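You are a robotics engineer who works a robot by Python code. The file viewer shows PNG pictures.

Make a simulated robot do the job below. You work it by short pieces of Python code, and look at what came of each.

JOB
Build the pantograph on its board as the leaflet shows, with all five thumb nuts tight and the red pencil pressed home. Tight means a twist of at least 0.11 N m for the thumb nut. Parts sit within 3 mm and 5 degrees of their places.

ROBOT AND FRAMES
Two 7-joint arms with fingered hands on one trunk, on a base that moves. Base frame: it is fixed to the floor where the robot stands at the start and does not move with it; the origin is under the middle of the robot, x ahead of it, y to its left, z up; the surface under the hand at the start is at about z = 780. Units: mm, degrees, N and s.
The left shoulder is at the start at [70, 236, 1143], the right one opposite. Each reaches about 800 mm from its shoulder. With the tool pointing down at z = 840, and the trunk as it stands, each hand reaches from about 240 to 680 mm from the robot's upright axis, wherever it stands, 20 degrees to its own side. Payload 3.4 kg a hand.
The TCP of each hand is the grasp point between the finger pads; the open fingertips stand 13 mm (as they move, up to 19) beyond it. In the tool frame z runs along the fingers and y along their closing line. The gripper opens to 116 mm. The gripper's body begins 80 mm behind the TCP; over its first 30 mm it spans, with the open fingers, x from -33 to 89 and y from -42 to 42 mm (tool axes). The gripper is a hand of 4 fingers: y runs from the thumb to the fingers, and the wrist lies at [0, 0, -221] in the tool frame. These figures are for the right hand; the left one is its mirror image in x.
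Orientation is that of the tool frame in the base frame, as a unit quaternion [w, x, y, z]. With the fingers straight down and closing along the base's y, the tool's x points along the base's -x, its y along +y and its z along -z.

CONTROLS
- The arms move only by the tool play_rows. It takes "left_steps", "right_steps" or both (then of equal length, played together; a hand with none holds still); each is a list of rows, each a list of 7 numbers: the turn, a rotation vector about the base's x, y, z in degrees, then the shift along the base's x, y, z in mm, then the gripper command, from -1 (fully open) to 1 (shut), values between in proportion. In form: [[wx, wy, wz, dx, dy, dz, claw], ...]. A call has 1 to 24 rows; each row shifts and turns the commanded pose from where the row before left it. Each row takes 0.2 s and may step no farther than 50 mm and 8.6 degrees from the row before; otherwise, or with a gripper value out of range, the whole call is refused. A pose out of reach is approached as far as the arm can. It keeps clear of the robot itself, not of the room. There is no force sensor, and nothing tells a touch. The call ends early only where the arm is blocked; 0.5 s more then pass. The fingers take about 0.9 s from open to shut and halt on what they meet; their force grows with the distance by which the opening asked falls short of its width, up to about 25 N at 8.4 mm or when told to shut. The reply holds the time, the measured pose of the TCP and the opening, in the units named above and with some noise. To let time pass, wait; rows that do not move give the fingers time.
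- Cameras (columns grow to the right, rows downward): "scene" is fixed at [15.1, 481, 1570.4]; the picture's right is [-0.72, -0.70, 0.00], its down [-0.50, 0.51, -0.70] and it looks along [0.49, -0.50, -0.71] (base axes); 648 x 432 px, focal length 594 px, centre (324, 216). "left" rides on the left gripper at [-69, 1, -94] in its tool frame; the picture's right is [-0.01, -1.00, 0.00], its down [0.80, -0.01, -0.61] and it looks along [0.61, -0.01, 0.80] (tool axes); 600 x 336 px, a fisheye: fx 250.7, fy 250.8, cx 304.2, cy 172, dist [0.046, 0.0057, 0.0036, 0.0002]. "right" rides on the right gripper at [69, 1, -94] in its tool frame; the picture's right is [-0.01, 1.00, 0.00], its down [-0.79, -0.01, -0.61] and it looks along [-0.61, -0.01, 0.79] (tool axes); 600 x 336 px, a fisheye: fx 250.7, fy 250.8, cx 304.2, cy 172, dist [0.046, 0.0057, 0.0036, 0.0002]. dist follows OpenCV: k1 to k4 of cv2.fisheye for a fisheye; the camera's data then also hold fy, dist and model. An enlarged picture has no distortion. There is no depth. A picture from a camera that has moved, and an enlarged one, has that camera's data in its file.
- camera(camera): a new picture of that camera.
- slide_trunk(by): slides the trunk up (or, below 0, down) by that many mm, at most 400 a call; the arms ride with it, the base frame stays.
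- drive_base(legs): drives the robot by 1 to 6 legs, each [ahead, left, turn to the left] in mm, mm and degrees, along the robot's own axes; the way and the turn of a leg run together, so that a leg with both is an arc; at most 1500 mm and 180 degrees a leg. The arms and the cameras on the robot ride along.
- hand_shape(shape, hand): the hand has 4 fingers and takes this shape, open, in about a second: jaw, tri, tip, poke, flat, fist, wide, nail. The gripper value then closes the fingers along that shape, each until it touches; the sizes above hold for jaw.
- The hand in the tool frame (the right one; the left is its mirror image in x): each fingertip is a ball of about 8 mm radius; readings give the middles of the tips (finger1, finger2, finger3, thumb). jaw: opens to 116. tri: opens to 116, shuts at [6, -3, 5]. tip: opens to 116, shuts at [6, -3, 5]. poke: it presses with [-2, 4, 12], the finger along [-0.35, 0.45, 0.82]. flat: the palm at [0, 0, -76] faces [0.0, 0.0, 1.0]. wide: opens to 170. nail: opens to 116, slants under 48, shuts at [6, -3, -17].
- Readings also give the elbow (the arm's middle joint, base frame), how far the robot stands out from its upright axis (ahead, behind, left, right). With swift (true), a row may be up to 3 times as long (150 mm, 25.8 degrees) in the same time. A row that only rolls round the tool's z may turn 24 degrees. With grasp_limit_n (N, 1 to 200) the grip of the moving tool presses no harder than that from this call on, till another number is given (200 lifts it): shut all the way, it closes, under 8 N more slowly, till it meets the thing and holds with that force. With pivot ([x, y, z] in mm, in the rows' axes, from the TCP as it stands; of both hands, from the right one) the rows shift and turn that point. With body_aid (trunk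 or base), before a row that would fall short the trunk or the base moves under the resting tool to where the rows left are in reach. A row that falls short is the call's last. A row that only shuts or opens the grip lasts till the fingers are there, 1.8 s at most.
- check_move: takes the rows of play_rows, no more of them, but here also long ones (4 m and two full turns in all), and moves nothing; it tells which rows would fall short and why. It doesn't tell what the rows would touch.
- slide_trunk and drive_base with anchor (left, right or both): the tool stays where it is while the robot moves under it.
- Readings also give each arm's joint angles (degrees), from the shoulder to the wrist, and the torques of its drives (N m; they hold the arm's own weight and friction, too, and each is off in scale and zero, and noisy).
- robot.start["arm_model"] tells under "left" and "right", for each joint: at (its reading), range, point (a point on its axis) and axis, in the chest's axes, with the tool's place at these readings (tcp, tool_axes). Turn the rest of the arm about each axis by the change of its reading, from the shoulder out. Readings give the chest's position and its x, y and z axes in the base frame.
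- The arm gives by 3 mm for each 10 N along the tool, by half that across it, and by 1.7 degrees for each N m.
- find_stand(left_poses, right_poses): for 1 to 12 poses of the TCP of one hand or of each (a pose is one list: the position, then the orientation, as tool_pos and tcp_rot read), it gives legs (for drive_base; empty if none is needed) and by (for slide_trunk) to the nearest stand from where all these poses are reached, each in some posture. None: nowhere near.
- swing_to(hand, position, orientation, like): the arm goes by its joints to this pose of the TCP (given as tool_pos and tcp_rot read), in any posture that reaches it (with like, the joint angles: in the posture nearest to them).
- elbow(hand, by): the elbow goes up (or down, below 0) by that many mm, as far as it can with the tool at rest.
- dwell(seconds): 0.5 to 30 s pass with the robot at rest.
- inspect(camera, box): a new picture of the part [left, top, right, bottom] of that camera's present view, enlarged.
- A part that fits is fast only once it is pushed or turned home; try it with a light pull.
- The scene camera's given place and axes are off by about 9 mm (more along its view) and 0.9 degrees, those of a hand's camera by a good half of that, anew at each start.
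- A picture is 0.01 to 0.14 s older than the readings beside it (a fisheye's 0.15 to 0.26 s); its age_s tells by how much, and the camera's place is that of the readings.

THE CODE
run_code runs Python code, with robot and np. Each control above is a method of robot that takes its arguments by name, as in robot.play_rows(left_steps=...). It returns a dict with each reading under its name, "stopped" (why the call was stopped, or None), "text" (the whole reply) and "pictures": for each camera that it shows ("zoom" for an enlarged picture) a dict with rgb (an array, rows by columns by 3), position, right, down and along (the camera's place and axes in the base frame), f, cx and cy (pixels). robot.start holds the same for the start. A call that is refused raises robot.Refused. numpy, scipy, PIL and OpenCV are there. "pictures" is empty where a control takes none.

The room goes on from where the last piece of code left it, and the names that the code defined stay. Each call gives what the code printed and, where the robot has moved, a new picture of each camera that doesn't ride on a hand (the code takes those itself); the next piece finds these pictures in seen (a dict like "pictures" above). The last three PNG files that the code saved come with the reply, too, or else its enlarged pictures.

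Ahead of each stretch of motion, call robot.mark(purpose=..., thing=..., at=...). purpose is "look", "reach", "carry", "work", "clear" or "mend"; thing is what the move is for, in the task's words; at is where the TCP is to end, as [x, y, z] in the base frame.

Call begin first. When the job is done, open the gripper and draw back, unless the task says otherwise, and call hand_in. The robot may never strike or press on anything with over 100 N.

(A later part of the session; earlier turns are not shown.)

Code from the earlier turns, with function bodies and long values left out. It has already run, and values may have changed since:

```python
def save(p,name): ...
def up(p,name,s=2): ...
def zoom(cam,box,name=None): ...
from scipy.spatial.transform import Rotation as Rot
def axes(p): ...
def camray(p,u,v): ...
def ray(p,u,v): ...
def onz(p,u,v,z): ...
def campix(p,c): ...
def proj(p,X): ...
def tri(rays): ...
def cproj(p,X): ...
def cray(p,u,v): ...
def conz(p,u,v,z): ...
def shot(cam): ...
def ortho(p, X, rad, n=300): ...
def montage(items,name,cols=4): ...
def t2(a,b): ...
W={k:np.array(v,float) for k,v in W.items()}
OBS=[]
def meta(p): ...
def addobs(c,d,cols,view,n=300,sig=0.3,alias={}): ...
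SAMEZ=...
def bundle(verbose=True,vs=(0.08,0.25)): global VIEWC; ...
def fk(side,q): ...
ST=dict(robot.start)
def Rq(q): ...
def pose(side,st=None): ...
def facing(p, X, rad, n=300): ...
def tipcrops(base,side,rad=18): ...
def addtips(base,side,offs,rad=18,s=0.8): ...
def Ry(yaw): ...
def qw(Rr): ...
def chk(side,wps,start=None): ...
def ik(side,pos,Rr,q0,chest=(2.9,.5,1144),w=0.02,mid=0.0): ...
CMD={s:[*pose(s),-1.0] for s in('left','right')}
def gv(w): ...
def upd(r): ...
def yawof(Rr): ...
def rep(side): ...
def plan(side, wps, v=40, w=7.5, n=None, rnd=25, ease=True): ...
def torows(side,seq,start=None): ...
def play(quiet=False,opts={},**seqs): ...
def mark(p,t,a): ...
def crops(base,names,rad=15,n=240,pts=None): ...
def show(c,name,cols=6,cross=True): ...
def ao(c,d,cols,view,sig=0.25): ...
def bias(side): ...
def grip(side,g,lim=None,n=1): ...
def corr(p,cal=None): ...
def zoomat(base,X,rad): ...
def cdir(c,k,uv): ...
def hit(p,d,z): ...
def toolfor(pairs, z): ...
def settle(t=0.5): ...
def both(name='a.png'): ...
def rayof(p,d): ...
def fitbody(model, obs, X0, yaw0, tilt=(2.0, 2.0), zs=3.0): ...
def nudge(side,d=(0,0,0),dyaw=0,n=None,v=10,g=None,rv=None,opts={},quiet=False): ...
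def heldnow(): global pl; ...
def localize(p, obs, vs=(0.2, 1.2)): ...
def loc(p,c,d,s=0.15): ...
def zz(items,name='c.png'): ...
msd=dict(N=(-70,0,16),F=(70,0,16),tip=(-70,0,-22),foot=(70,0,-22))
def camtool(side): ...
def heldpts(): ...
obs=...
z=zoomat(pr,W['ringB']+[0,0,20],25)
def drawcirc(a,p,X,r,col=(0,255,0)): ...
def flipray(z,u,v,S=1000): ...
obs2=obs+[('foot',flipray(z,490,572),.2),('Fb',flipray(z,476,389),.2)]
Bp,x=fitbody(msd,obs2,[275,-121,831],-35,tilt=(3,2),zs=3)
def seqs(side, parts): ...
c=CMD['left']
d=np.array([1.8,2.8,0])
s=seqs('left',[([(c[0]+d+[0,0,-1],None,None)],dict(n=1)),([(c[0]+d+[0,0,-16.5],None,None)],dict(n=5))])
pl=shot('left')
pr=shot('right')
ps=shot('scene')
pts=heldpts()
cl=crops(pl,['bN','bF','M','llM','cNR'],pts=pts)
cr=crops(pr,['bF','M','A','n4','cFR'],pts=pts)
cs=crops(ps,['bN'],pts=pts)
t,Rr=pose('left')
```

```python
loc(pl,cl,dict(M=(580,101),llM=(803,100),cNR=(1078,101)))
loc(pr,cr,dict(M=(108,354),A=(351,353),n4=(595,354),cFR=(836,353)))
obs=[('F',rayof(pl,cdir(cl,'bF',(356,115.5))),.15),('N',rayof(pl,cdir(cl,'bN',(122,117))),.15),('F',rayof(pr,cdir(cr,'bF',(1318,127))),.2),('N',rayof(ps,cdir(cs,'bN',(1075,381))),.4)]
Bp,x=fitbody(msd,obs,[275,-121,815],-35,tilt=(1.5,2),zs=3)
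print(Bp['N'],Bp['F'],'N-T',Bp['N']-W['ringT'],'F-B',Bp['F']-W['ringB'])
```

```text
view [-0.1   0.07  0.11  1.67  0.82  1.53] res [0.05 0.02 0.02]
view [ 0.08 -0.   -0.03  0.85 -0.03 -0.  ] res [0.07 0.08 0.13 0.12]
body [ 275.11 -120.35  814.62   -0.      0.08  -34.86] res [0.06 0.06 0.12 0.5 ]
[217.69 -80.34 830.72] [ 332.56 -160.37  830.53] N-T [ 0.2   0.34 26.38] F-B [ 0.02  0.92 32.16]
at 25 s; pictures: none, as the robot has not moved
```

```python
def vp(v):
    p=dict([o['p'] for o in OBS if o['view']==v][0]);p['vc']=VIEWC[v];return p
LOGC={'left':[],'right':[]}
for p,c,y in[(vp('L0'),(487.2,248.3,1031.5),0),(vp('L1'),(354.5,250.2,885),0),(vp('L2'),(353.3,251.7,809.3),0),(vp('L3'),(329.85,-.75,841.1),-34.83),(vp('L4'),(353.5,160.9,809.3),0),(pl,CMD['left'][0],yawof(CMD['left'][1]))]:
    o,A=corr(p);Rr=Ry(y);LOGC['left'].append((o,A,np.array(c),Rr))
for p,c,y in[(vp('R0'),(394.1,-121.8,1086.8),0),(vp('R1'),(400,-335,965),85),(vp('R2'),(400,-335,965),101),(vp('R3'),(400,-335,965),101),(pr,(400,-335,965),101)]:
    o,A=corr(p);Rr=Ry(y);LOGC['right'].append((o,A,np.array(c),Rr))
for s in LOGC:
    oc,Ac=camtool(s);print(s,oc)
    for o,A,c,Rr in LOGC[s]:
        Rt=Rot.from_matrix(A@Ac.T);t=o-Rt.apply(oc)
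        print(c,'true-cmd',t-c,np.degrees((Rt*Rr.inv()).as_rotvec()))
```

```text
left [-66.16   1.3  -88.19]
[ 487.2  248.3 1031.5] true-cmd [ 0.32 -0.99 -0.75] [-0.07  0.03  0.02]
[354.5 250.2 885. ] true-cmd [ 1.35 -1.62 -1.46] [-0.02  0.15  0.02]
[353.3 251.7 809.3] true-cmd [ 0.41 -1.6  -0.99] [-0.02  0.12  0.  ]
[329.85  -0.75 841.1 ] true-cmd [-0.71 -2.14  0.09] [ 0.    0.31 -0.01]
[353.5 160.9 809.3] true-cmd [-1.44 -1.14  0.57] [ 0.19 -0.01 -0.01]
[ 274.2  -115.84  817.5 ] true-cmd [-2.67 -3.99  0.27] [ 0.06  0.21 -0.15]
right [ 65.81   2.58 -89.31]
[ 394.1 -121.8 1086.8] true-cmd [0.   0.52 0.61] [-0.    0.16  0.11]
[ 400 -335  965] true-cmd [-0.93  1.15  0.75] [-0.13 -0.06 -0.15]
[ 400 -335  965] true-cmd [-2.26  0.34 -0.09] [-0.06  0.2  -0.07]
[ 400 -335  965] true-cmd [-2.22  0.71  0.07] [-0.08  0.19 -0.06]
[ 400 -335  965] true-cmd [-2.23  0.36  0.01] [-0.08  0.24 -0.05]
at 25 s; pictures: none, as the robot has not moved
```

```python
print('green',tri([cray(vp('L0'),380/2,338/2),cray(vp('L1'),176/2,286/2)]),tri([cray(vp('L0'),404/2,290/2),cray(vp('L1'),256/2,215/2)]))
print('yellow',tri([cray(vp('L0'),405/2,371/2),cray(vp('L2'),170/2,479/2)]))
W['T']=Bp['N'].copy();W['B']=Bp['F'].copy()
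c=CMD['left']
tg=np.array([354.8,296.8,808.4])
sl=plan('left',[(c[0]+[0,0,50],None,None),(np.r_[tg[:2],868],0,gv(30)),(tg,0,gv(30))],v=36,w=7,rnd=22)
print(np.array([s[0] for s in sl]))
print(robot.check_move(left_steps=torows('left',sl))['text'])
```

```text
green (array([ 551.07,  230.61, 1093.96]), [np.float64(4.914574959544445), np.float64(4.9145749595446)]) (array([ 551.87,  233.67, 1097.81]), [np.float64(4.400729614617368), np.float64(4.400729614617526)])
yellow (array([ 550.03,  228.83, 1007.03]), [np.float64(64.05115711579646), np.float64(64.05115711579663)])
[[ 274.2  -115.84  834.6 ]
 [ 274.64 -113.59  863.08]
 [ 280.35  -84.37  867.54]
 [ 286.91  -50.8   867.58]
 [ 293.46  -17.24  867.62]
 [ 300.02   16.32  867.66]
 [ 306.57   49.88  867.7 ]
 [ 313.13   83.44  867.74]
 [ 319.68  117.01  867.78]
 [ 326.24  150.57  867.82]
 [ 332.79  184.13  867.86]
 [ 339.35  217.69  867.9 ]
 [ 345.9   251.25  867.94]
 [ 352.43  284.66  867.82]
 [ 354.8   296.8   846.02]
 [ 354.8   296.8   820.37]
 [ 354.8   296.8   808.4 ]]
every row is in reach
left fingertips at the last pose, as now bent (base frame): [[373.0, 310.0, 803.0], [335.0, 310.0, 804.0], [335.0, 282.0, 804.0], [373.0, 281.0, 804.0]]
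at 25 s; pictures: scene
```

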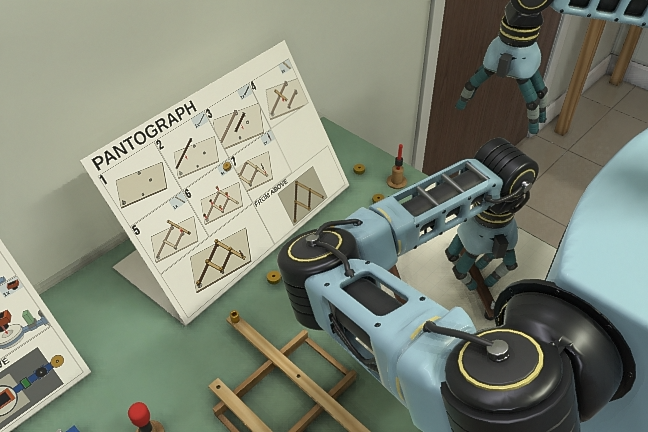

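```python
def fe(v):
    p=vp(v);q=meta(pl);q.update({k:p[k] for k in('position','right','down','along','vc')});return q
print('green',tri([cray(fe('L0'),380/2,338/2),cray(fe('L1'),176/2,286/2)]),tri([cray(fe('L0'),404/2,290/2),cray(fe('L1'),256/2,215/2)]))
print('yellow',tri([cray(fe('L0'),405/2,371/2),cray(fe('L2'),170/2,479/2)]))
print('red',tri([cray(fe('L0'),353/2,209/2),cray(ps,137,412)]))
```

```text
green (array([348.58, 409.73, 840.81]), [np.float64(0.6228147582721139), np.float64(0.6228147582720598)]) (array([349.46, 412.22, 776.68]), [np.float64(0.2639008832057688), np.float64(0.26390088320558713)])
yellow (array([292.3 , 413.11, 812.32]), [np.float64(0.03788989917362623), np.float64(0.03788989917349216)])
red (array([451.36, 401.06, 848.08]), [np.float64(1.037522694073552), np.float64(1.0375226940738254)])
at 25 s; pictures: none, as the robot has not moved
```

```python
mark('clear','short dark bar',CMD['left'][0]+[0,0,50])
c=CMD['left'];play(left=[[c[0],c[1],gv(30)]],quiet=True)
sl=plan('left',[(c[0]+[0,0,50],None,None),(np.r_[tg[:2],868],0,gv(30)),(tg,0,gv(30))],v=36,w=7,rnd=22)
mark('reach','short light bar',tg)
play(left=sl)
r=grip('left',1.0,14);print(ST['left_fingertips'])
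pl=shot('left');pr=shot('right');ps=shot('scene');both()
cl=crops(pl,['slF','slN','llM','llH','M','cFL']);cr=crops(pr,['T','B','M','A','P','n2','n4','cFR']);cs=crops(ps,['T','B','M','A'])
show({**cl,**{'r'+k:v for k,v in cr.items()},**{'s'+k:v for k,v in cs.items()}},'b.png',6)
```

```text
t=30.0 left pos [352.3 294.5 808.3] yaw 0.11 err [-2.5 -2.3 -0.1] rot err [-0.11  0.23  0.11] w 31.0 q [59.2, 79.6, -80.8, 127.4, -107.3, 76.6, -40.5]
t=31.4 left pos [352.4 294.3 808.4] yaw 0.11 err [-2.4 -2.5  0. ] rot err [-0.11  0.11  0.11] w 14.4 q [59.2, 79.6, -80.8, 127.4, -107.3, 76.6, -40.5]
[[-19.8, 14.8, 4.0], [18.5, 16.0, 3.3], [19.5, -12.9, 3.6], [-19.0, -13.2, 4.0]]
at 31 s; pictures: scene, a.png, b.png
```

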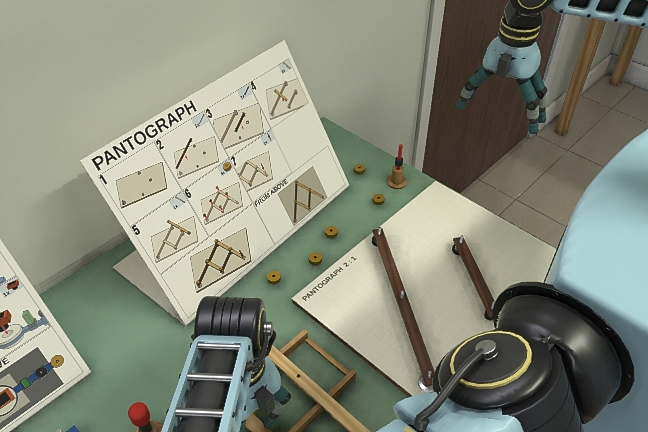

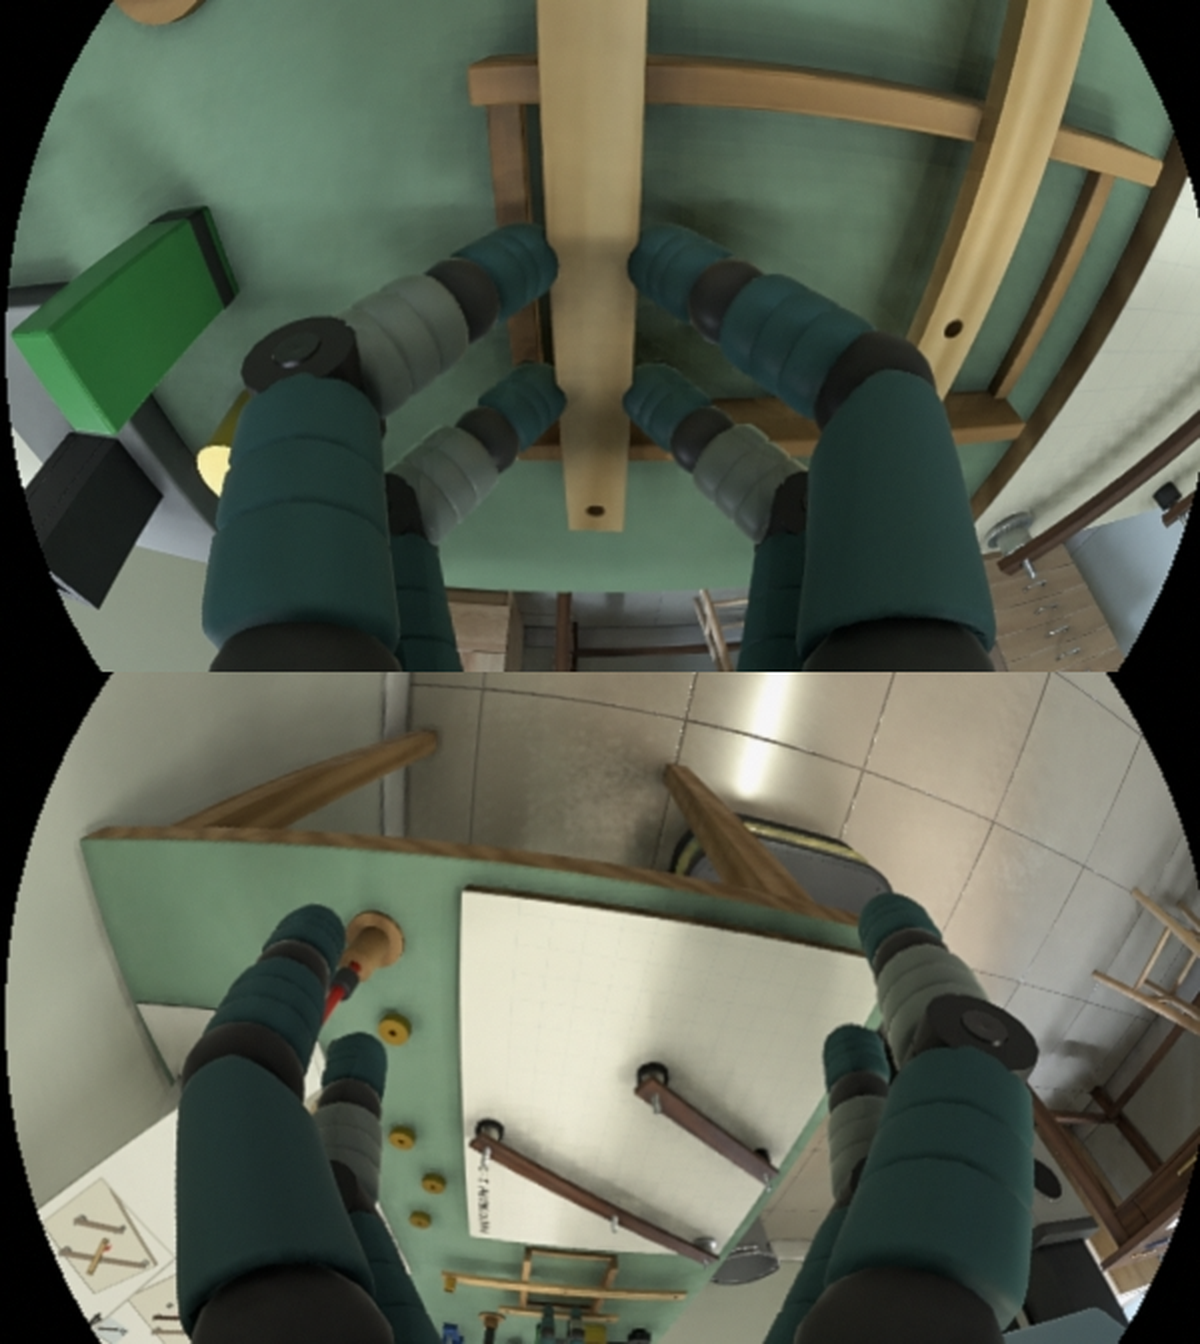

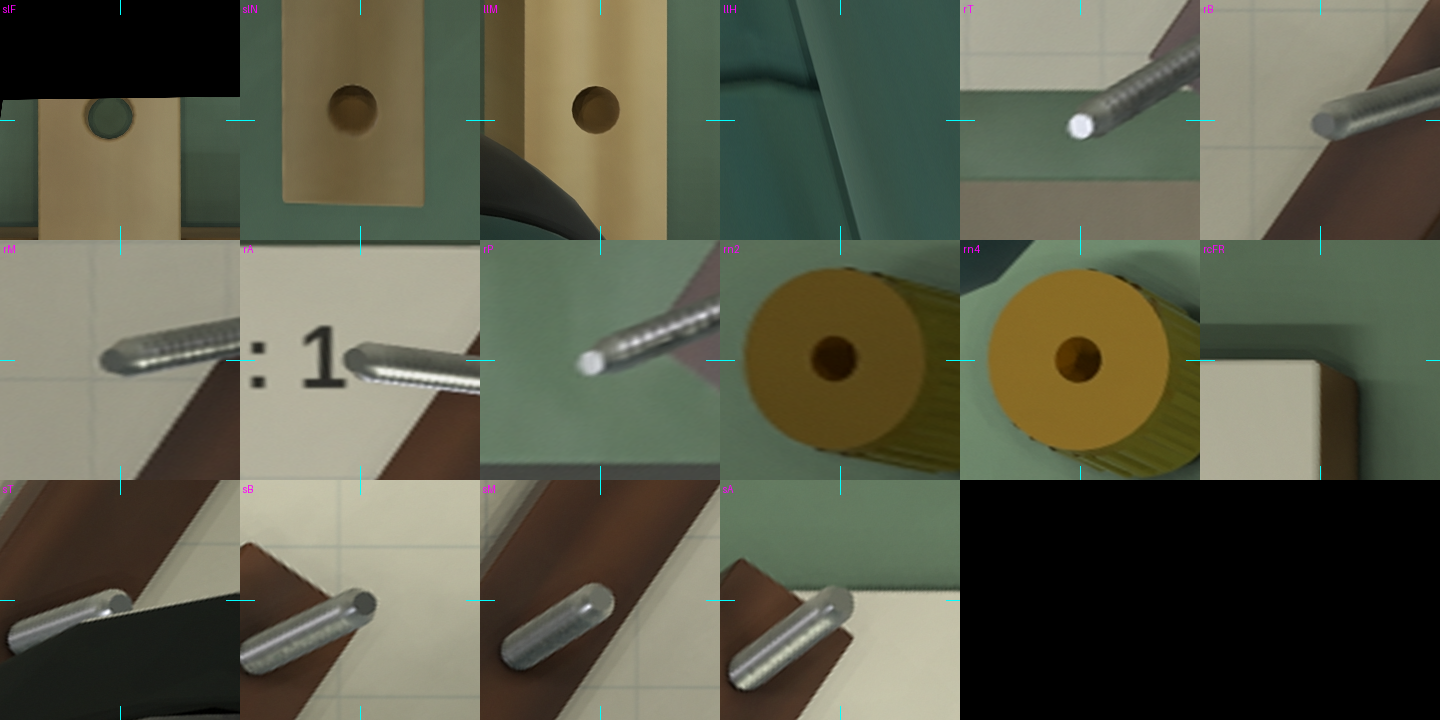

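```python
ao(cr,{k:(u%240+240*i%1440,v%240+240*(i//6)) for i,(k,(u,v)) in enumerate(dict(T=(1080.5,126),B=(1323,125),M=(111,361),A=(355,359),P=(591,363),n2=(834,359),n4=(1078,359),cFR=(1320,360)).items())},6,'R4',sig=0.2)
def addo(c,d,view,sig=0.2):
    for k,uv in d.items(): OBS.append(dict(p=meta(c[k][0]),name=k,d=cdir(c,k,uv),view=view,sig=sig))
addo(cs,dict(T=(120,604),B=(364,603)),'S',0.25)
SAMEZ.append(['M','A','T','B'])
bundle(['P','M','A','T','B','ringA','ringB','ringT'],vs=(0.15,0.9))
for a,b in[('P','M'),('M','A'),('M','T'),('T','B'),('A','B')]: print(a,b,np.linalg.norm((W[a]-W[b])[:2]))
cl2=crops(pl,['P','T']);show(cl2,'a.png',2)
```

```text
left [ 0.19  0.54  0.26  0.18 -1.99  6.71] +- [0.09 0.1  0.1  0.49 0.42 0.6 ]
right [ 0.76 -0.09  0.55  1.77  0.6   6.56] +- [0.07 0.09 0.09 0.48 0.4  0.62]
scene [ 0.19 -0.5   0.67 -5.48 -2.52 -2.62] +- [0.07 0.09 0.08 1.57 1.27 1.48]
rms 0.08705620431823845 worst [('S', 'ringT', 0.57), ('S', 'A', 0.26), ('R0', 'P', 0.21), ('L0', 'Psh', 0.21), ('R3', 'M', 0.15), ('R2', 'P', 0.13)]
P [217.43  80.36 824.54] [0.6  0.56 0.65]
M [331.5   -0.26 830.44] [0.49 0.5  0.61]
A [446.71 -80.73 830.43] [0.45 0.49 0.61]
T [217.19 -80.66 830.43] [0.57 0.57 0.61]
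B [ 332.16 -161.04  830.43] [0.5  0.51 0.61]
ringA [447.47 -80.82 798.41] [0.45 0.46 0.63]
ringB [ 332.53 -161.32  798.4 ] [0.47 0.45 0.62]
ringT [217.48 -80.71 804.38] [0.54 0.52 0.65]
P M 139.6835766179492
M A 140.53882312358164
M T 139.75154785187576
T B 140.27405938418505
A B 139.9026816617378
at 31 s; pictures: a.png
```

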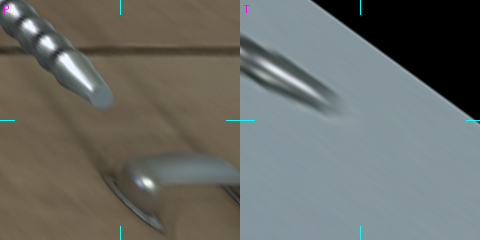

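```python
localize(pl,[(W['llM'],cdir(cl,'llM',(596,110)),.15),(W['P'],cdir(cl2,'P',(101,96)),.2)],vs=(0.1,1.2))
msl=dict(N=(-70.13,0,0),F=(70.13,0,0),Nb=(-70.13,0,-6),Fb=(70.13,0,-6))
obs=[('F',rayof(pl,cdir(cl,'slF',(109.5,116))),.1),('N',rayof(pl,cdir(cl,'slN',(353,110))),.1)]
Bp,x=fitbody(msl,obs,[355,296,806.5],0,tilt=(1,.3),zs=.5)
o,A=corr(pl);HELD={k:(v-o)@A for k,v in Bp.items()}
oc,Ac=camtool('left');HT={k:oc+Ac@v for k,v in HELD.items()};print(HT)
Rt=Rot.from_matrix(A@Ac.T);print('true-cmd',o-Rt.apply(oc)-CMD['left'][0])
tg,yw=toolfor([(HT['Nb'],W['T']),(HT['Fb'],W['M'])],830.4+4.5+HT['Nb'][2]);print(tg,yw)
b=np.array([-1.8,-2.5,0.3]);c=CMD['left'][0]
sl=plan('left',[(c+[0,0,50],0,None),(np.r_[tg[:2]-b[:2],862],yw,None),(tg-b,yw,None)],v=34,w=6,rnd=18)
print(np.array([s[0] for s in sl]))
ck=robot.check_move(left_steps=torows('left',sl))['text'];print(ck)
if ck.startswith('every'):
    mark('carry','short light bar',tg)
    play(left=sl);settle();rep('left')
    pl=shot('left');pr=shot('right');ps=shot('scene');both()
    W['cNL']=W['cNL'];pts=heldpts()
    cl=crops(pl,['bN','bF','P','B','cNR','cNL','llM','llH'],pts=pts);cr=crops(pr,['bN','bF','T','M','B','A','P','n4'],pts=pts);cs=crops(ps,['bN','bF'],pts=pts)
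    show({**cl,**{'r'+k:v for k,v in cr.items()},**{'s'+k:v for k,v in cs.items()}},'b.png',6)
```

```text
view [-0.03  0.02 -0.   -0.24  0.96 -0.09] res [0.03 0.04]
body [354.74 297.26 806.74  -0.     0.09   0.18] res [0.01 0.01]
{'N': array([66.93,  2.92,  1.06]), 'F': array([-73.33,   3.06,   0.85]), 'Nb': array([66.92,  2.95,  7.06]), 'Fb': array([-73.34,   3.09,   6.85])}
true-cmd [-3.26 -2.53 -0.69]
[273.45 -44.77 841.96] 35.0657723425918
[[354.8  296.8  825.15]
 [354.49 295.48 853.94]
 [347.86 267.23 858.71]
 [340.21 234.62 859.06]
 [332.56 202.02 859.41]
 [324.91 169.42 859.75]
 [317.26 136.81 860.1 ]
 [309.62 104.21 860.44]
 [301.97  71.6  860.79]
 [294.32  39.   861.14]
 [286.67   6.4  861.48]
 [279.02 -26.21 861.83]
 [275.3  -42.04 853.14]
 [275.25 -42.27 841.66]]
every row is in reach
left fingertips at the last pose, as now bent (base frame): [[281.0, -19.0, 837.0], [250.0, -41.0, 837.0], [267.0, -64.0, 837.0], [298.0, -42.0, 837.0]]
t=34.8 left pos [274.7 -41.9 841.9] yaw 34.91 err [-0.55  0.37  0.24] rot err [ 0.07  0.14 -0.15] w 14.9 q [67.4, 10.6, -89.2, 116.4, -111.4, 96.7, 49.3]
t=35.3 left pos [274.6 -41.8 841.8] yaw 34.91 err [-0.65  0.47  0.14] rot err [ 0.07  0.14 -0.15] w 14.9 q [67.4, 10.7, -89.1, 116.4, -111.4, 96.7, 49.2]
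at 35 s; pictures: scene, a.png, b.png
```

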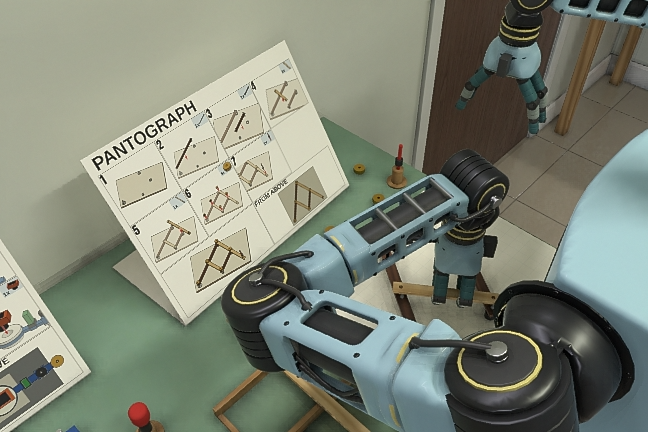

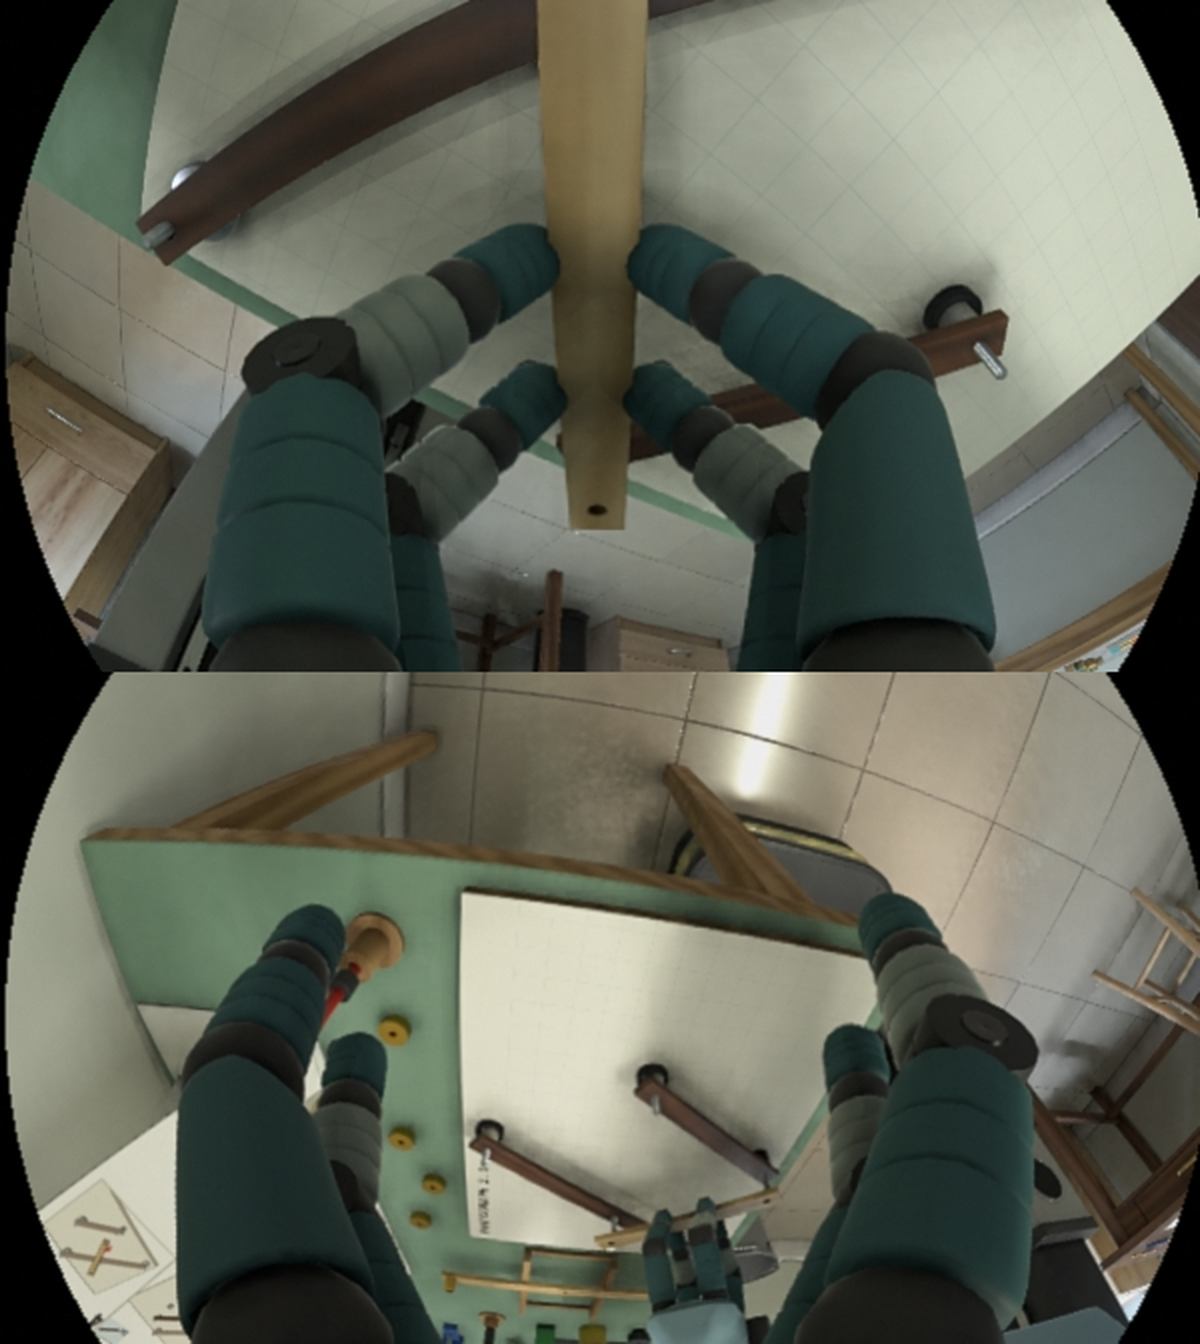

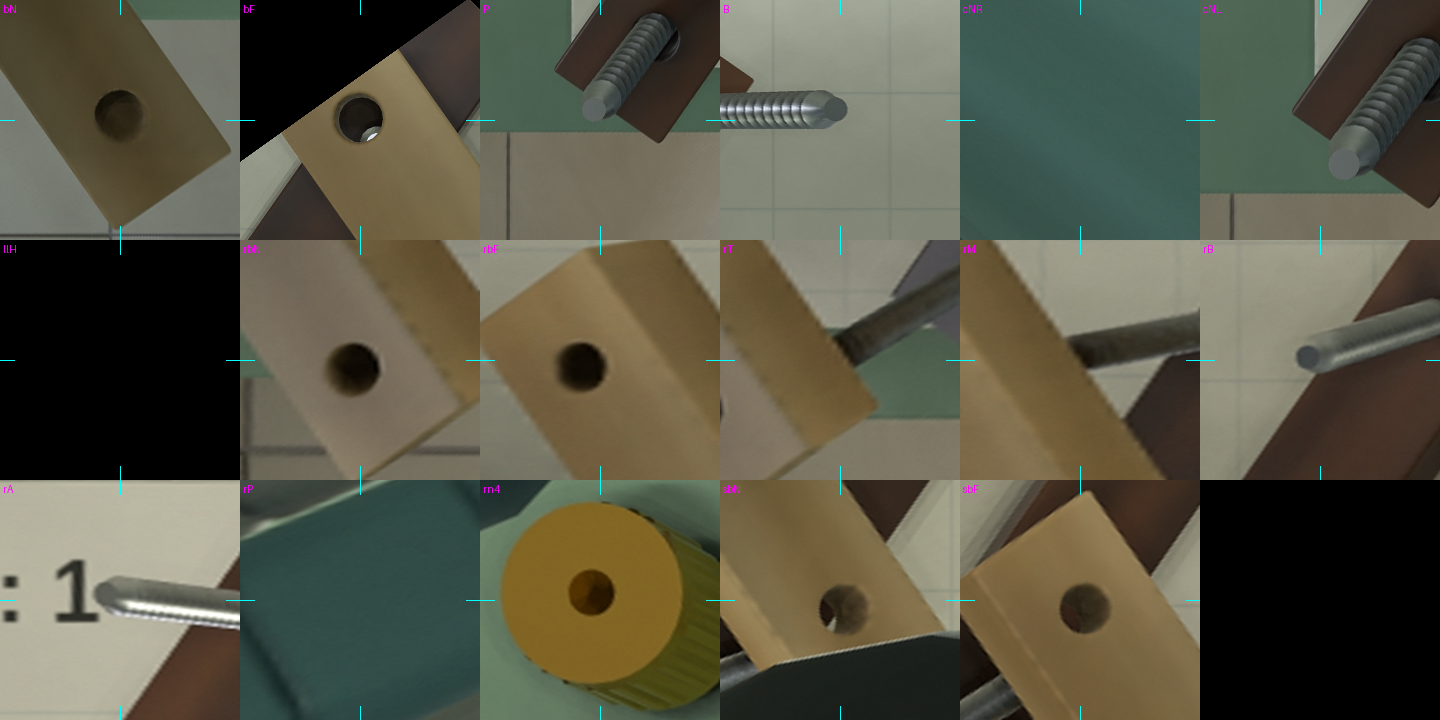

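```python
localize(pl,[(W['P'],cdir(cl,'P',(594,110)),.12),(W['B'],cdir(cl,'B',(835,109)),.12),(W['M'],cdir(cl,'bF',(374.5,138.5)),.25)],vs=(0.12,1.5))
localize(pr,[(W['B'],cdir(cr,'B',(1308,357)),.15),(W['A'],cdir(cr,'A',(105,594)),.15),(W['n4'],cdir(cr,'n4',(591.5,593)),.15)],vs=(0.1,1.2))
obs=[('F',rayof(pl,cdir(cl,'bF',(359.5,118))),.1),('N',rayof(pl,cdir(cl,'bN',(120,116))),.1),('F',rayof(pr,cdir(cr,'bF',(581,367))),.25),('N',rayof(pr,cdir(cr,'bN',(353,370))),.25),('F',rayof(ps,cdir(cs,'bF',(1085,609))),.3),('N',rayof(ps,cdir(cs,'bN',(845,610))),.3)]
Bp,x=fitbody(msl,obs,[275,-41,841],35,tilt=(1,1),zs=2)
print('N-T',Bp['Nb']-W['T'],'F-M',Bp['Fb']-W['M'],np.degrees(np.arctan2(*(W['M']-W['T'])[1::-1])))
```

```text
view [-0.02  0.02  0.01 -0.33  1.17  1.05] res [0.1  0.09 0.77]
view [ 0.05  0.01 -0.04  0.57 -0.57  0.3 ] res [0.06 0.1  0.09]
body [277.09 -38.78 840.45  -0.    -0.16  35.08] res [0.01 0.01 0.12 0.15 0.16 0.05]
N-T [2.52 1.58 3.82] F-M [3.   1.79 4.21] 35.12346433644074
at 35 s; pictures: none, as the robot has not moved
```

```python
o,A=corr(pl);HELD={k:(v-o)@A for k,v in Bp.items()}
c=CMD['left'];d=np.array([-2.75,-1.7,0])
mark('carry','short light bar',pose('left')[0]+d+[0,0,-20])
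s=seqs('left',[([(c[0]+d+[0,0,-1],None,None)],dict(n=1)),([(c[0]+d+[0,0,-7],None,None)],dict(n=3))])
play(left=s);settle()
pl=shot('left');pr=shot('right');ps=shot('scene');pts=heldpts()
cl=crops(pl,['bN','bF','P','B'],pts=pts);cr=crops(pr,['bN','bF'],pts=pts);cs=crops(ps,['bN','bF'],pts=pts)
show({**cl,**{'r'+k:v for k,v in cr.items()},**{'s'+k:v for k,v in cs.items()}},'b.png',4)
```

```text
t=36.4 left pos [272.8 -44.  834.1] yaw 34.91 err [ 0.3  -0.03 -0.56] rot err [ 0.07  0.14 -0.15] w 14.9 q [66.8, 10.2, -90.1, 116.1, -112.4, 96.1, 49.6]
at 37 s; pictures: scene, b.png
```

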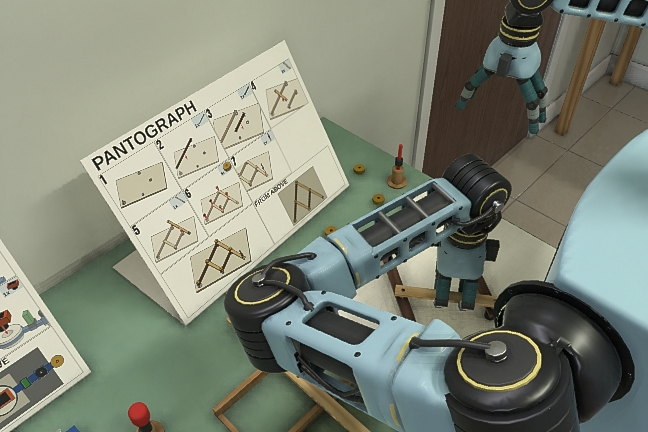

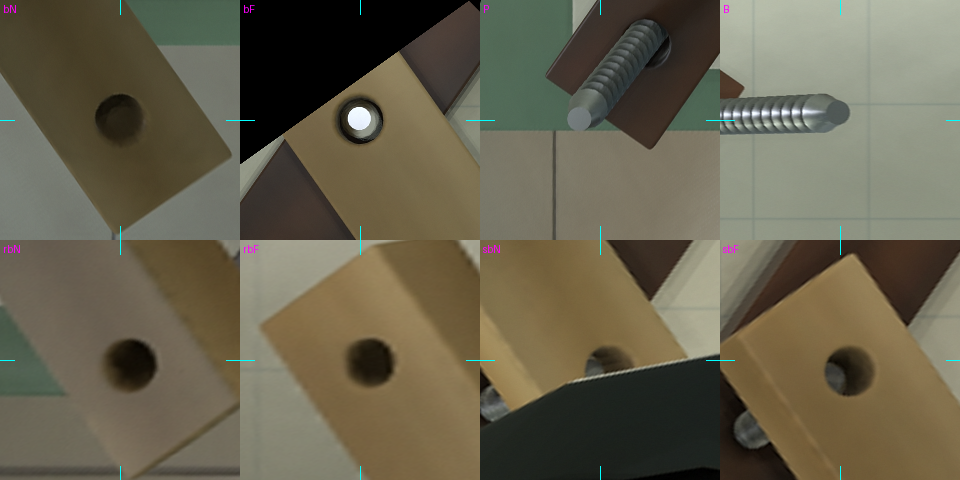

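```python
nudge('left',(0,0,-12.8),n=4)
pl=shot('left');up(pl,'c.png')
mark('clear','short light bar',CMD['left'][0]+[0,0,45])
c=CMD['left'];play(left=[[c[0],c[1],gv(30)]],quiet=True)
tg=np.array([305.3+2.0,205.8-1.0+2.0,808.6])
sl=plan('left',[(c[0]+[0,0,45],None,None),(np.r_[tg[:2],862],0,gv(30)),(tg,0,gv(30))],v=34,w=7,rnd=20)
print(np.array([s[0] for s in sl]))
ck=robot.check_move(left_steps=torows('left',sl))['text'];print(ck)
if ck.startswith('every'):
    mark('reach','long light bar',tg)
    play(left=sl)
    r=grip('left',1.0,18);print(ST['left_fingertips'])
    pl=shot('left');pr=shot('right');ps=shot('scene');both()
    cl=crops(pl,['llH','llM','P','cNL']);cr=crops(pr,['T','B','M','A','P','n2','n4','cFR']);cs=crops(ps,['T','B','M','A'])
    show({**cl,**{'r'+k:v for k,v in cr.items()},**{'s'+k:v for k,v in cs.items()}},'b.png',6)
```

```text
t=38.1 left pos [272.7 -44.4 822.2] yaw 34.91 err [ 0.2  -0.43  0.34] rot err [ 0.07  0.14 -0.15] w 14.3 q [65.9, 10.5, -91.6, 115.3, -113.9, 94.6, 49.1]
[[272.5  -43.97 838.61]
 [273.05 -40.04 864.7 ]
 [277.36  -8.95 866.18]
 [281.96  24.22 865.54]
 [286.56  57.38 864.9 ]
 [291.17  90.55 864.25]
 [295.77 123.71 863.61]
 [300.37 156.87 862.97]
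 [304.97 190.04 862.32]
 [307.3  206.8  845.43]
 [307.3  206.8  820.32]
 [307.3  206.8  808.6 ]]
every row is in reach
left fingertips at the last pose, as now bent (base frame): [[326.0, 230.0, 804.0], [288.0, 231.0, 804.0], [288.0, 184.0, 803.0], [326.0, 184.0, 803.0]]
t=42.3 left pos [307.6 205.9 808.8] yaw -0.11 err [ 0.3 -0.9  0.2] rot err [ 0.    0.   -0.11] w 30.4 q [63.8, 68.7, -89.4, 138.0, -114.4, 81.3, -19.0]
t=43.9 left pos [307.7 205.9 808.7] yaw 0.00 err [ 0.4 -0.9  0.1] rot err [ 0.   -0.11  0.  ] w 15.4 q [63.8, 68.7, -89.5, 138.0, -114.5, 81.3, -18.9]
[[-18.8, 13.7, 4.1], [18.6, 12.6, 3.5], [18.8, -14.8, 3.8], [-19.8, -14.3, 3.8]]
at 44 s; pictures: scene, c.png, a.png, b.png
```

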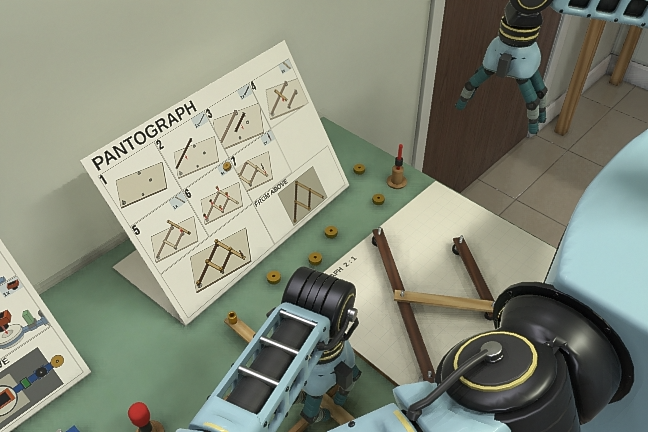

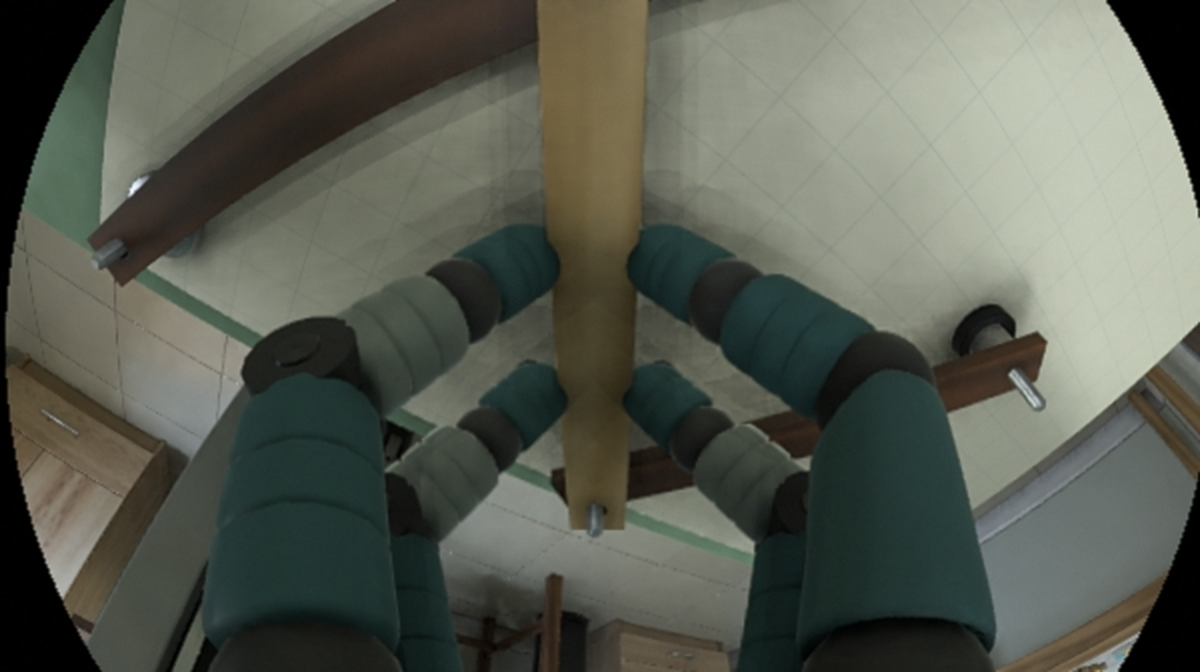

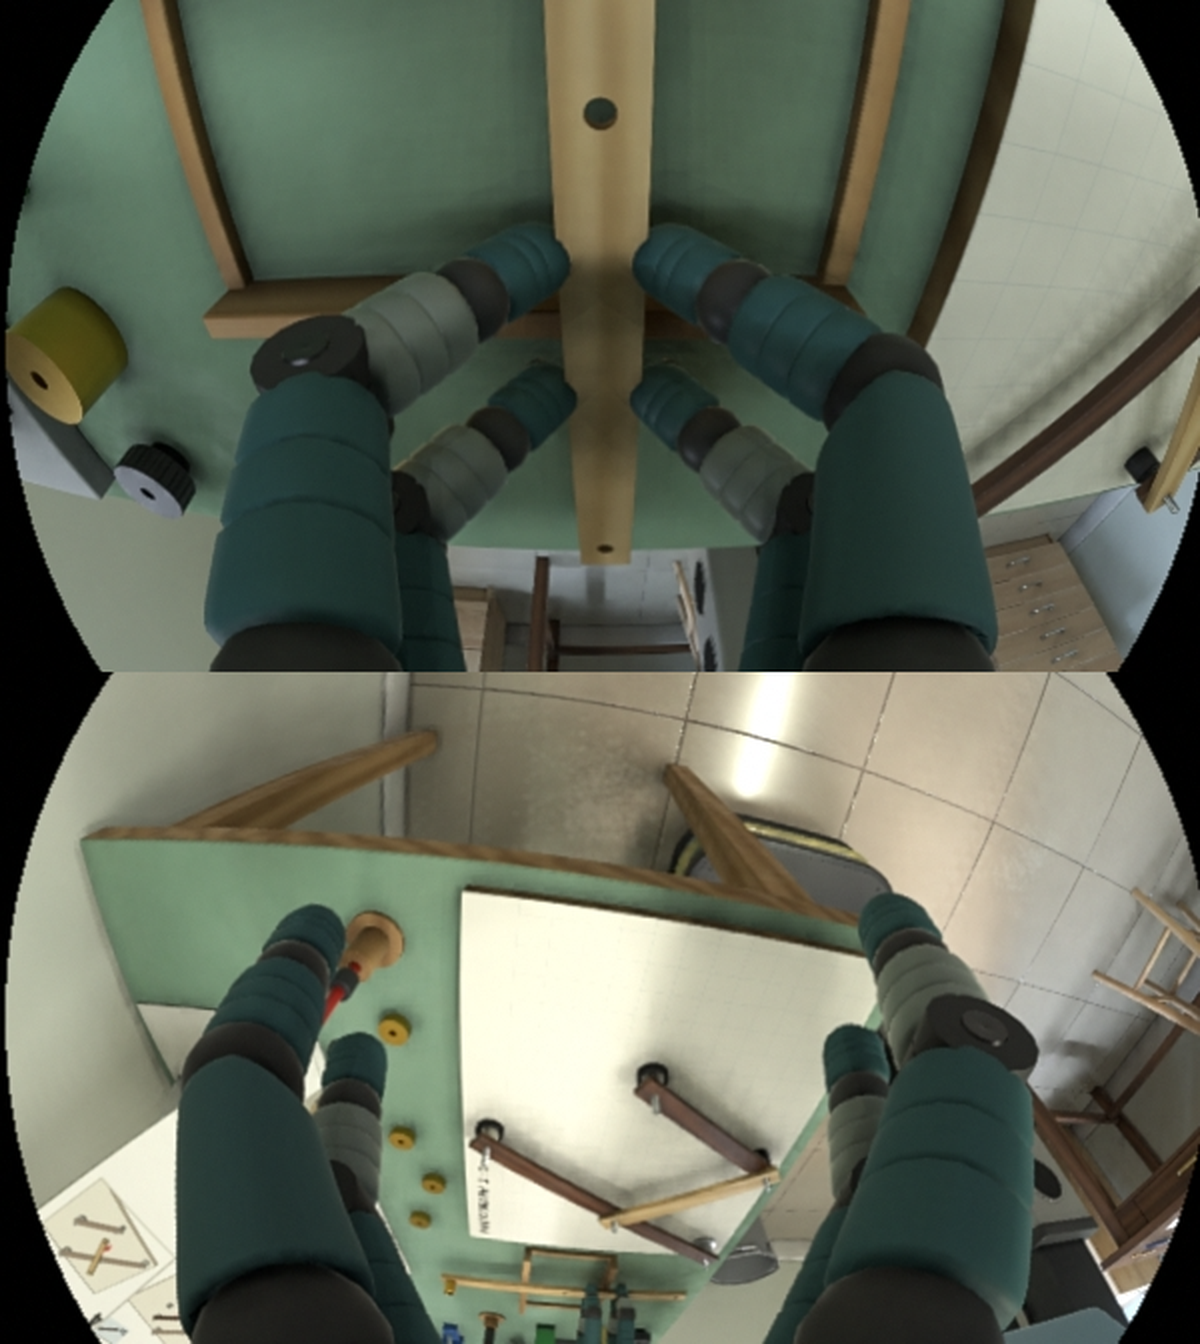

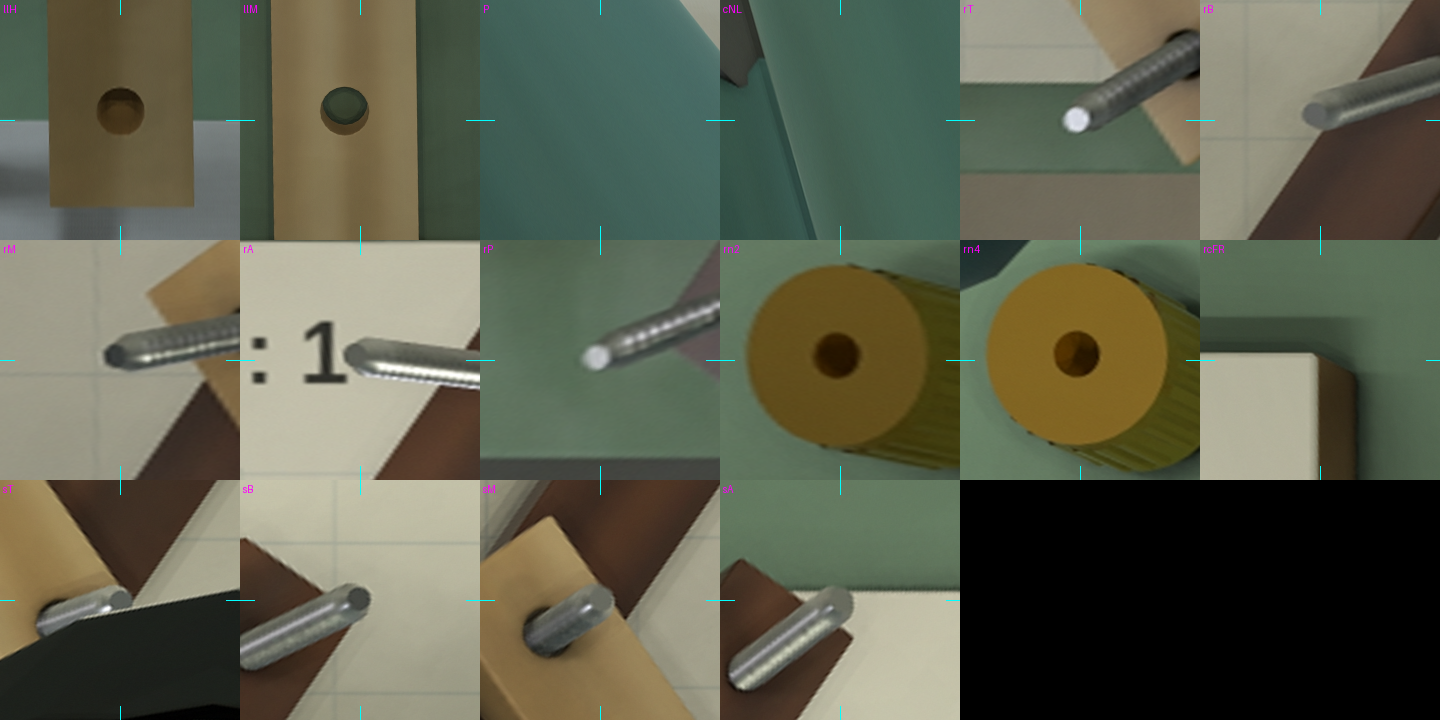

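```python
mll=dict(H=(-90,0,0),Mi=(50.26,0,0),Hb=(-90,0,-6),Mb=(50.26,0,-6),S=(190.5,0,16))
obs=[('H',rayof(pl,cdir(cl,'llH',(120.5,111))),.1),('Mi',rayof(pl,cdir(cl,'llM',(344.5,110.5))),.1)]
Bp,x=fitbody(mll,obs,[305,206,806.5],0,tilt=(1,.2),zs=1.5)
o,A=corr(pl);HELD={k:(v-o)@A for k,v in Bp.items()}
oc,Ac=camtool('left');HT={k:oc+Ac@v for k,v in HELD.items()};print(HT)
tg,yw=toolfor([(HT['Hb'],W['A']),(HT['Mb'],W['B'])],830.4+6+HT['Hb'][2]);print(tg,yw)
b=np.array([-0.5,-1.0,0.3]);c=CMD['left'][0]
sl=plan('left',[(c+[0,0,55],0,None),(np.r_[(tg[:2]-b[:2]+c[:2])/2,868],yw/2,None),(np.r_[tg[:2]-b[:2],868],yw,None),(tg-b,yw,None)],v=26,w=8,rnd=15)
print(len(sl),np.array([[*s[0],yawof(s[1])] for s in sl]))
ck=robot.check_move(left_steps=torows('left',sl))['text'];print(ck)
```

```text
body [305.84 206.97 806.69   0.     0.01   0.78] res [0. 0.]
{'H': array([91.69, -0.16,  1.54]), 'Mi': array([-48.56,   1.65,   1.55]), 'Hb': array([91.69, -0.16,  7.54]), 'Mb': array([-48.56,   1.65,   7.55]), 'S': array([-188.79,    3.45,  -14.44])}
[ 371.19 -132.42  843.94] -145.7100678651481
23 [[ 307.3   206.8   821.46    0.  ]
 [ 307.3   206.8   844.6     0.  ]
 [ 308.24  201.84  863.5    -2.14]
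 [ 311.71  183.63  864.2    -9.98]
 [ 315.21  165.27  864.68  -17.89]
 [ 318.7   146.9   865.16  -25.81]
 [ 322.2   128.53  865.64  -33.72]
 [ 325.7   110.16  866.11  -41.63]
 [ 329.2    91.8   866.59  -49.55]
 [ 332.69   73.43  867.07  -57.46]
 [ 336.19   55.06  867.55  -65.37]
 [ 339.69   36.69  867.97  -73.28]
 [ 343.18   18.33  868.    -81.2 ]
 [ 346.68   -0.04  868.    -89.11]
 [ 350.18  -18.41  868.    -97.02]
 [ 353.67  -36.77  868.   -104.94]
 [ 357.17  -55.14  868.   -112.85]
 [ 360.67  -73.51  868.   -120.76]
 [ 364.17  -91.88  868.   -128.67]
 [ 367.66 -110.24  868.   -136.59]
 [ 371.06 -128.1   867.29 -144.28]
 [ 371.69 -131.42  852.64 -145.71]
 [ 371.69 -131.42  843.64 -145.71]]
every row is in reach
left fingertips at the last pose, as now bent (base frame): [[364.0, -155.0, 840.0], [394.0, -132.0, 840.0], [379.0, -109.0, 840.0], [348.0, -131.0, 840.0]]
at 44 s; pictures: scene
```

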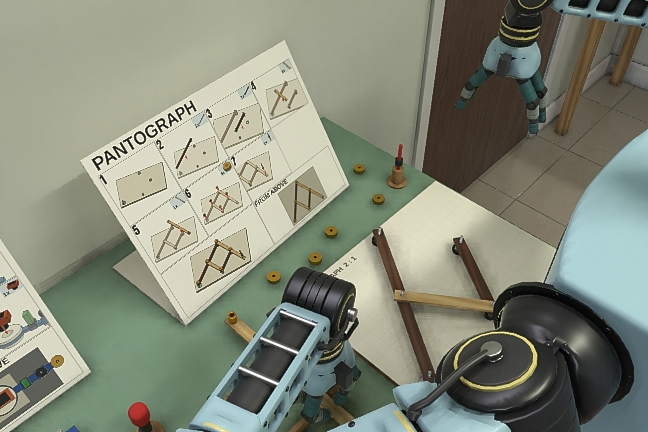

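```python
mark('carry','long light bar',tg)
play(left=sl);settle();rep('left')
pl=shot('left');pr=shot('right');ps=shot('scene');both()
pts=heldpts()
cl=crops(pl,['bH','bMi','M','T','P','n4','n5','n3','cFR','pen'],pts=pts);cr=crops(pr,['bH','bMi','bS','T','P','n4','cFR'],pts=pts);cs=crops(ps,['bH','bMi','bS'],pts=pts)
show({**cl,**{'r'+k:v for k,v in cr.items()},**{'s'+k:v for k,v in cs.items()}},'b.png',6)
```

```text
t=49.2 left pos [ 371.5 -133.1  843.4] yaw -145.56 err [-0.19 -1.68 -0.24] rot err [-0.11 -0.03  0.15] w 15.4 q [79.0, -7.8, -93.6, 80.1, -100.5, 85.9, -147.1]
t=49.7 left pos [ 371.5 -133.1  843.9] yaw -145.56 err [-0.19 -1.68  0.26] rot err [-0.11 -0.03  0.15] w 15.4 q [79.1, -7.7, -93.6, 80.2, -100.5, 85.9, -147.0]
at 50 s; pictures: scene, a.png, b.png
```

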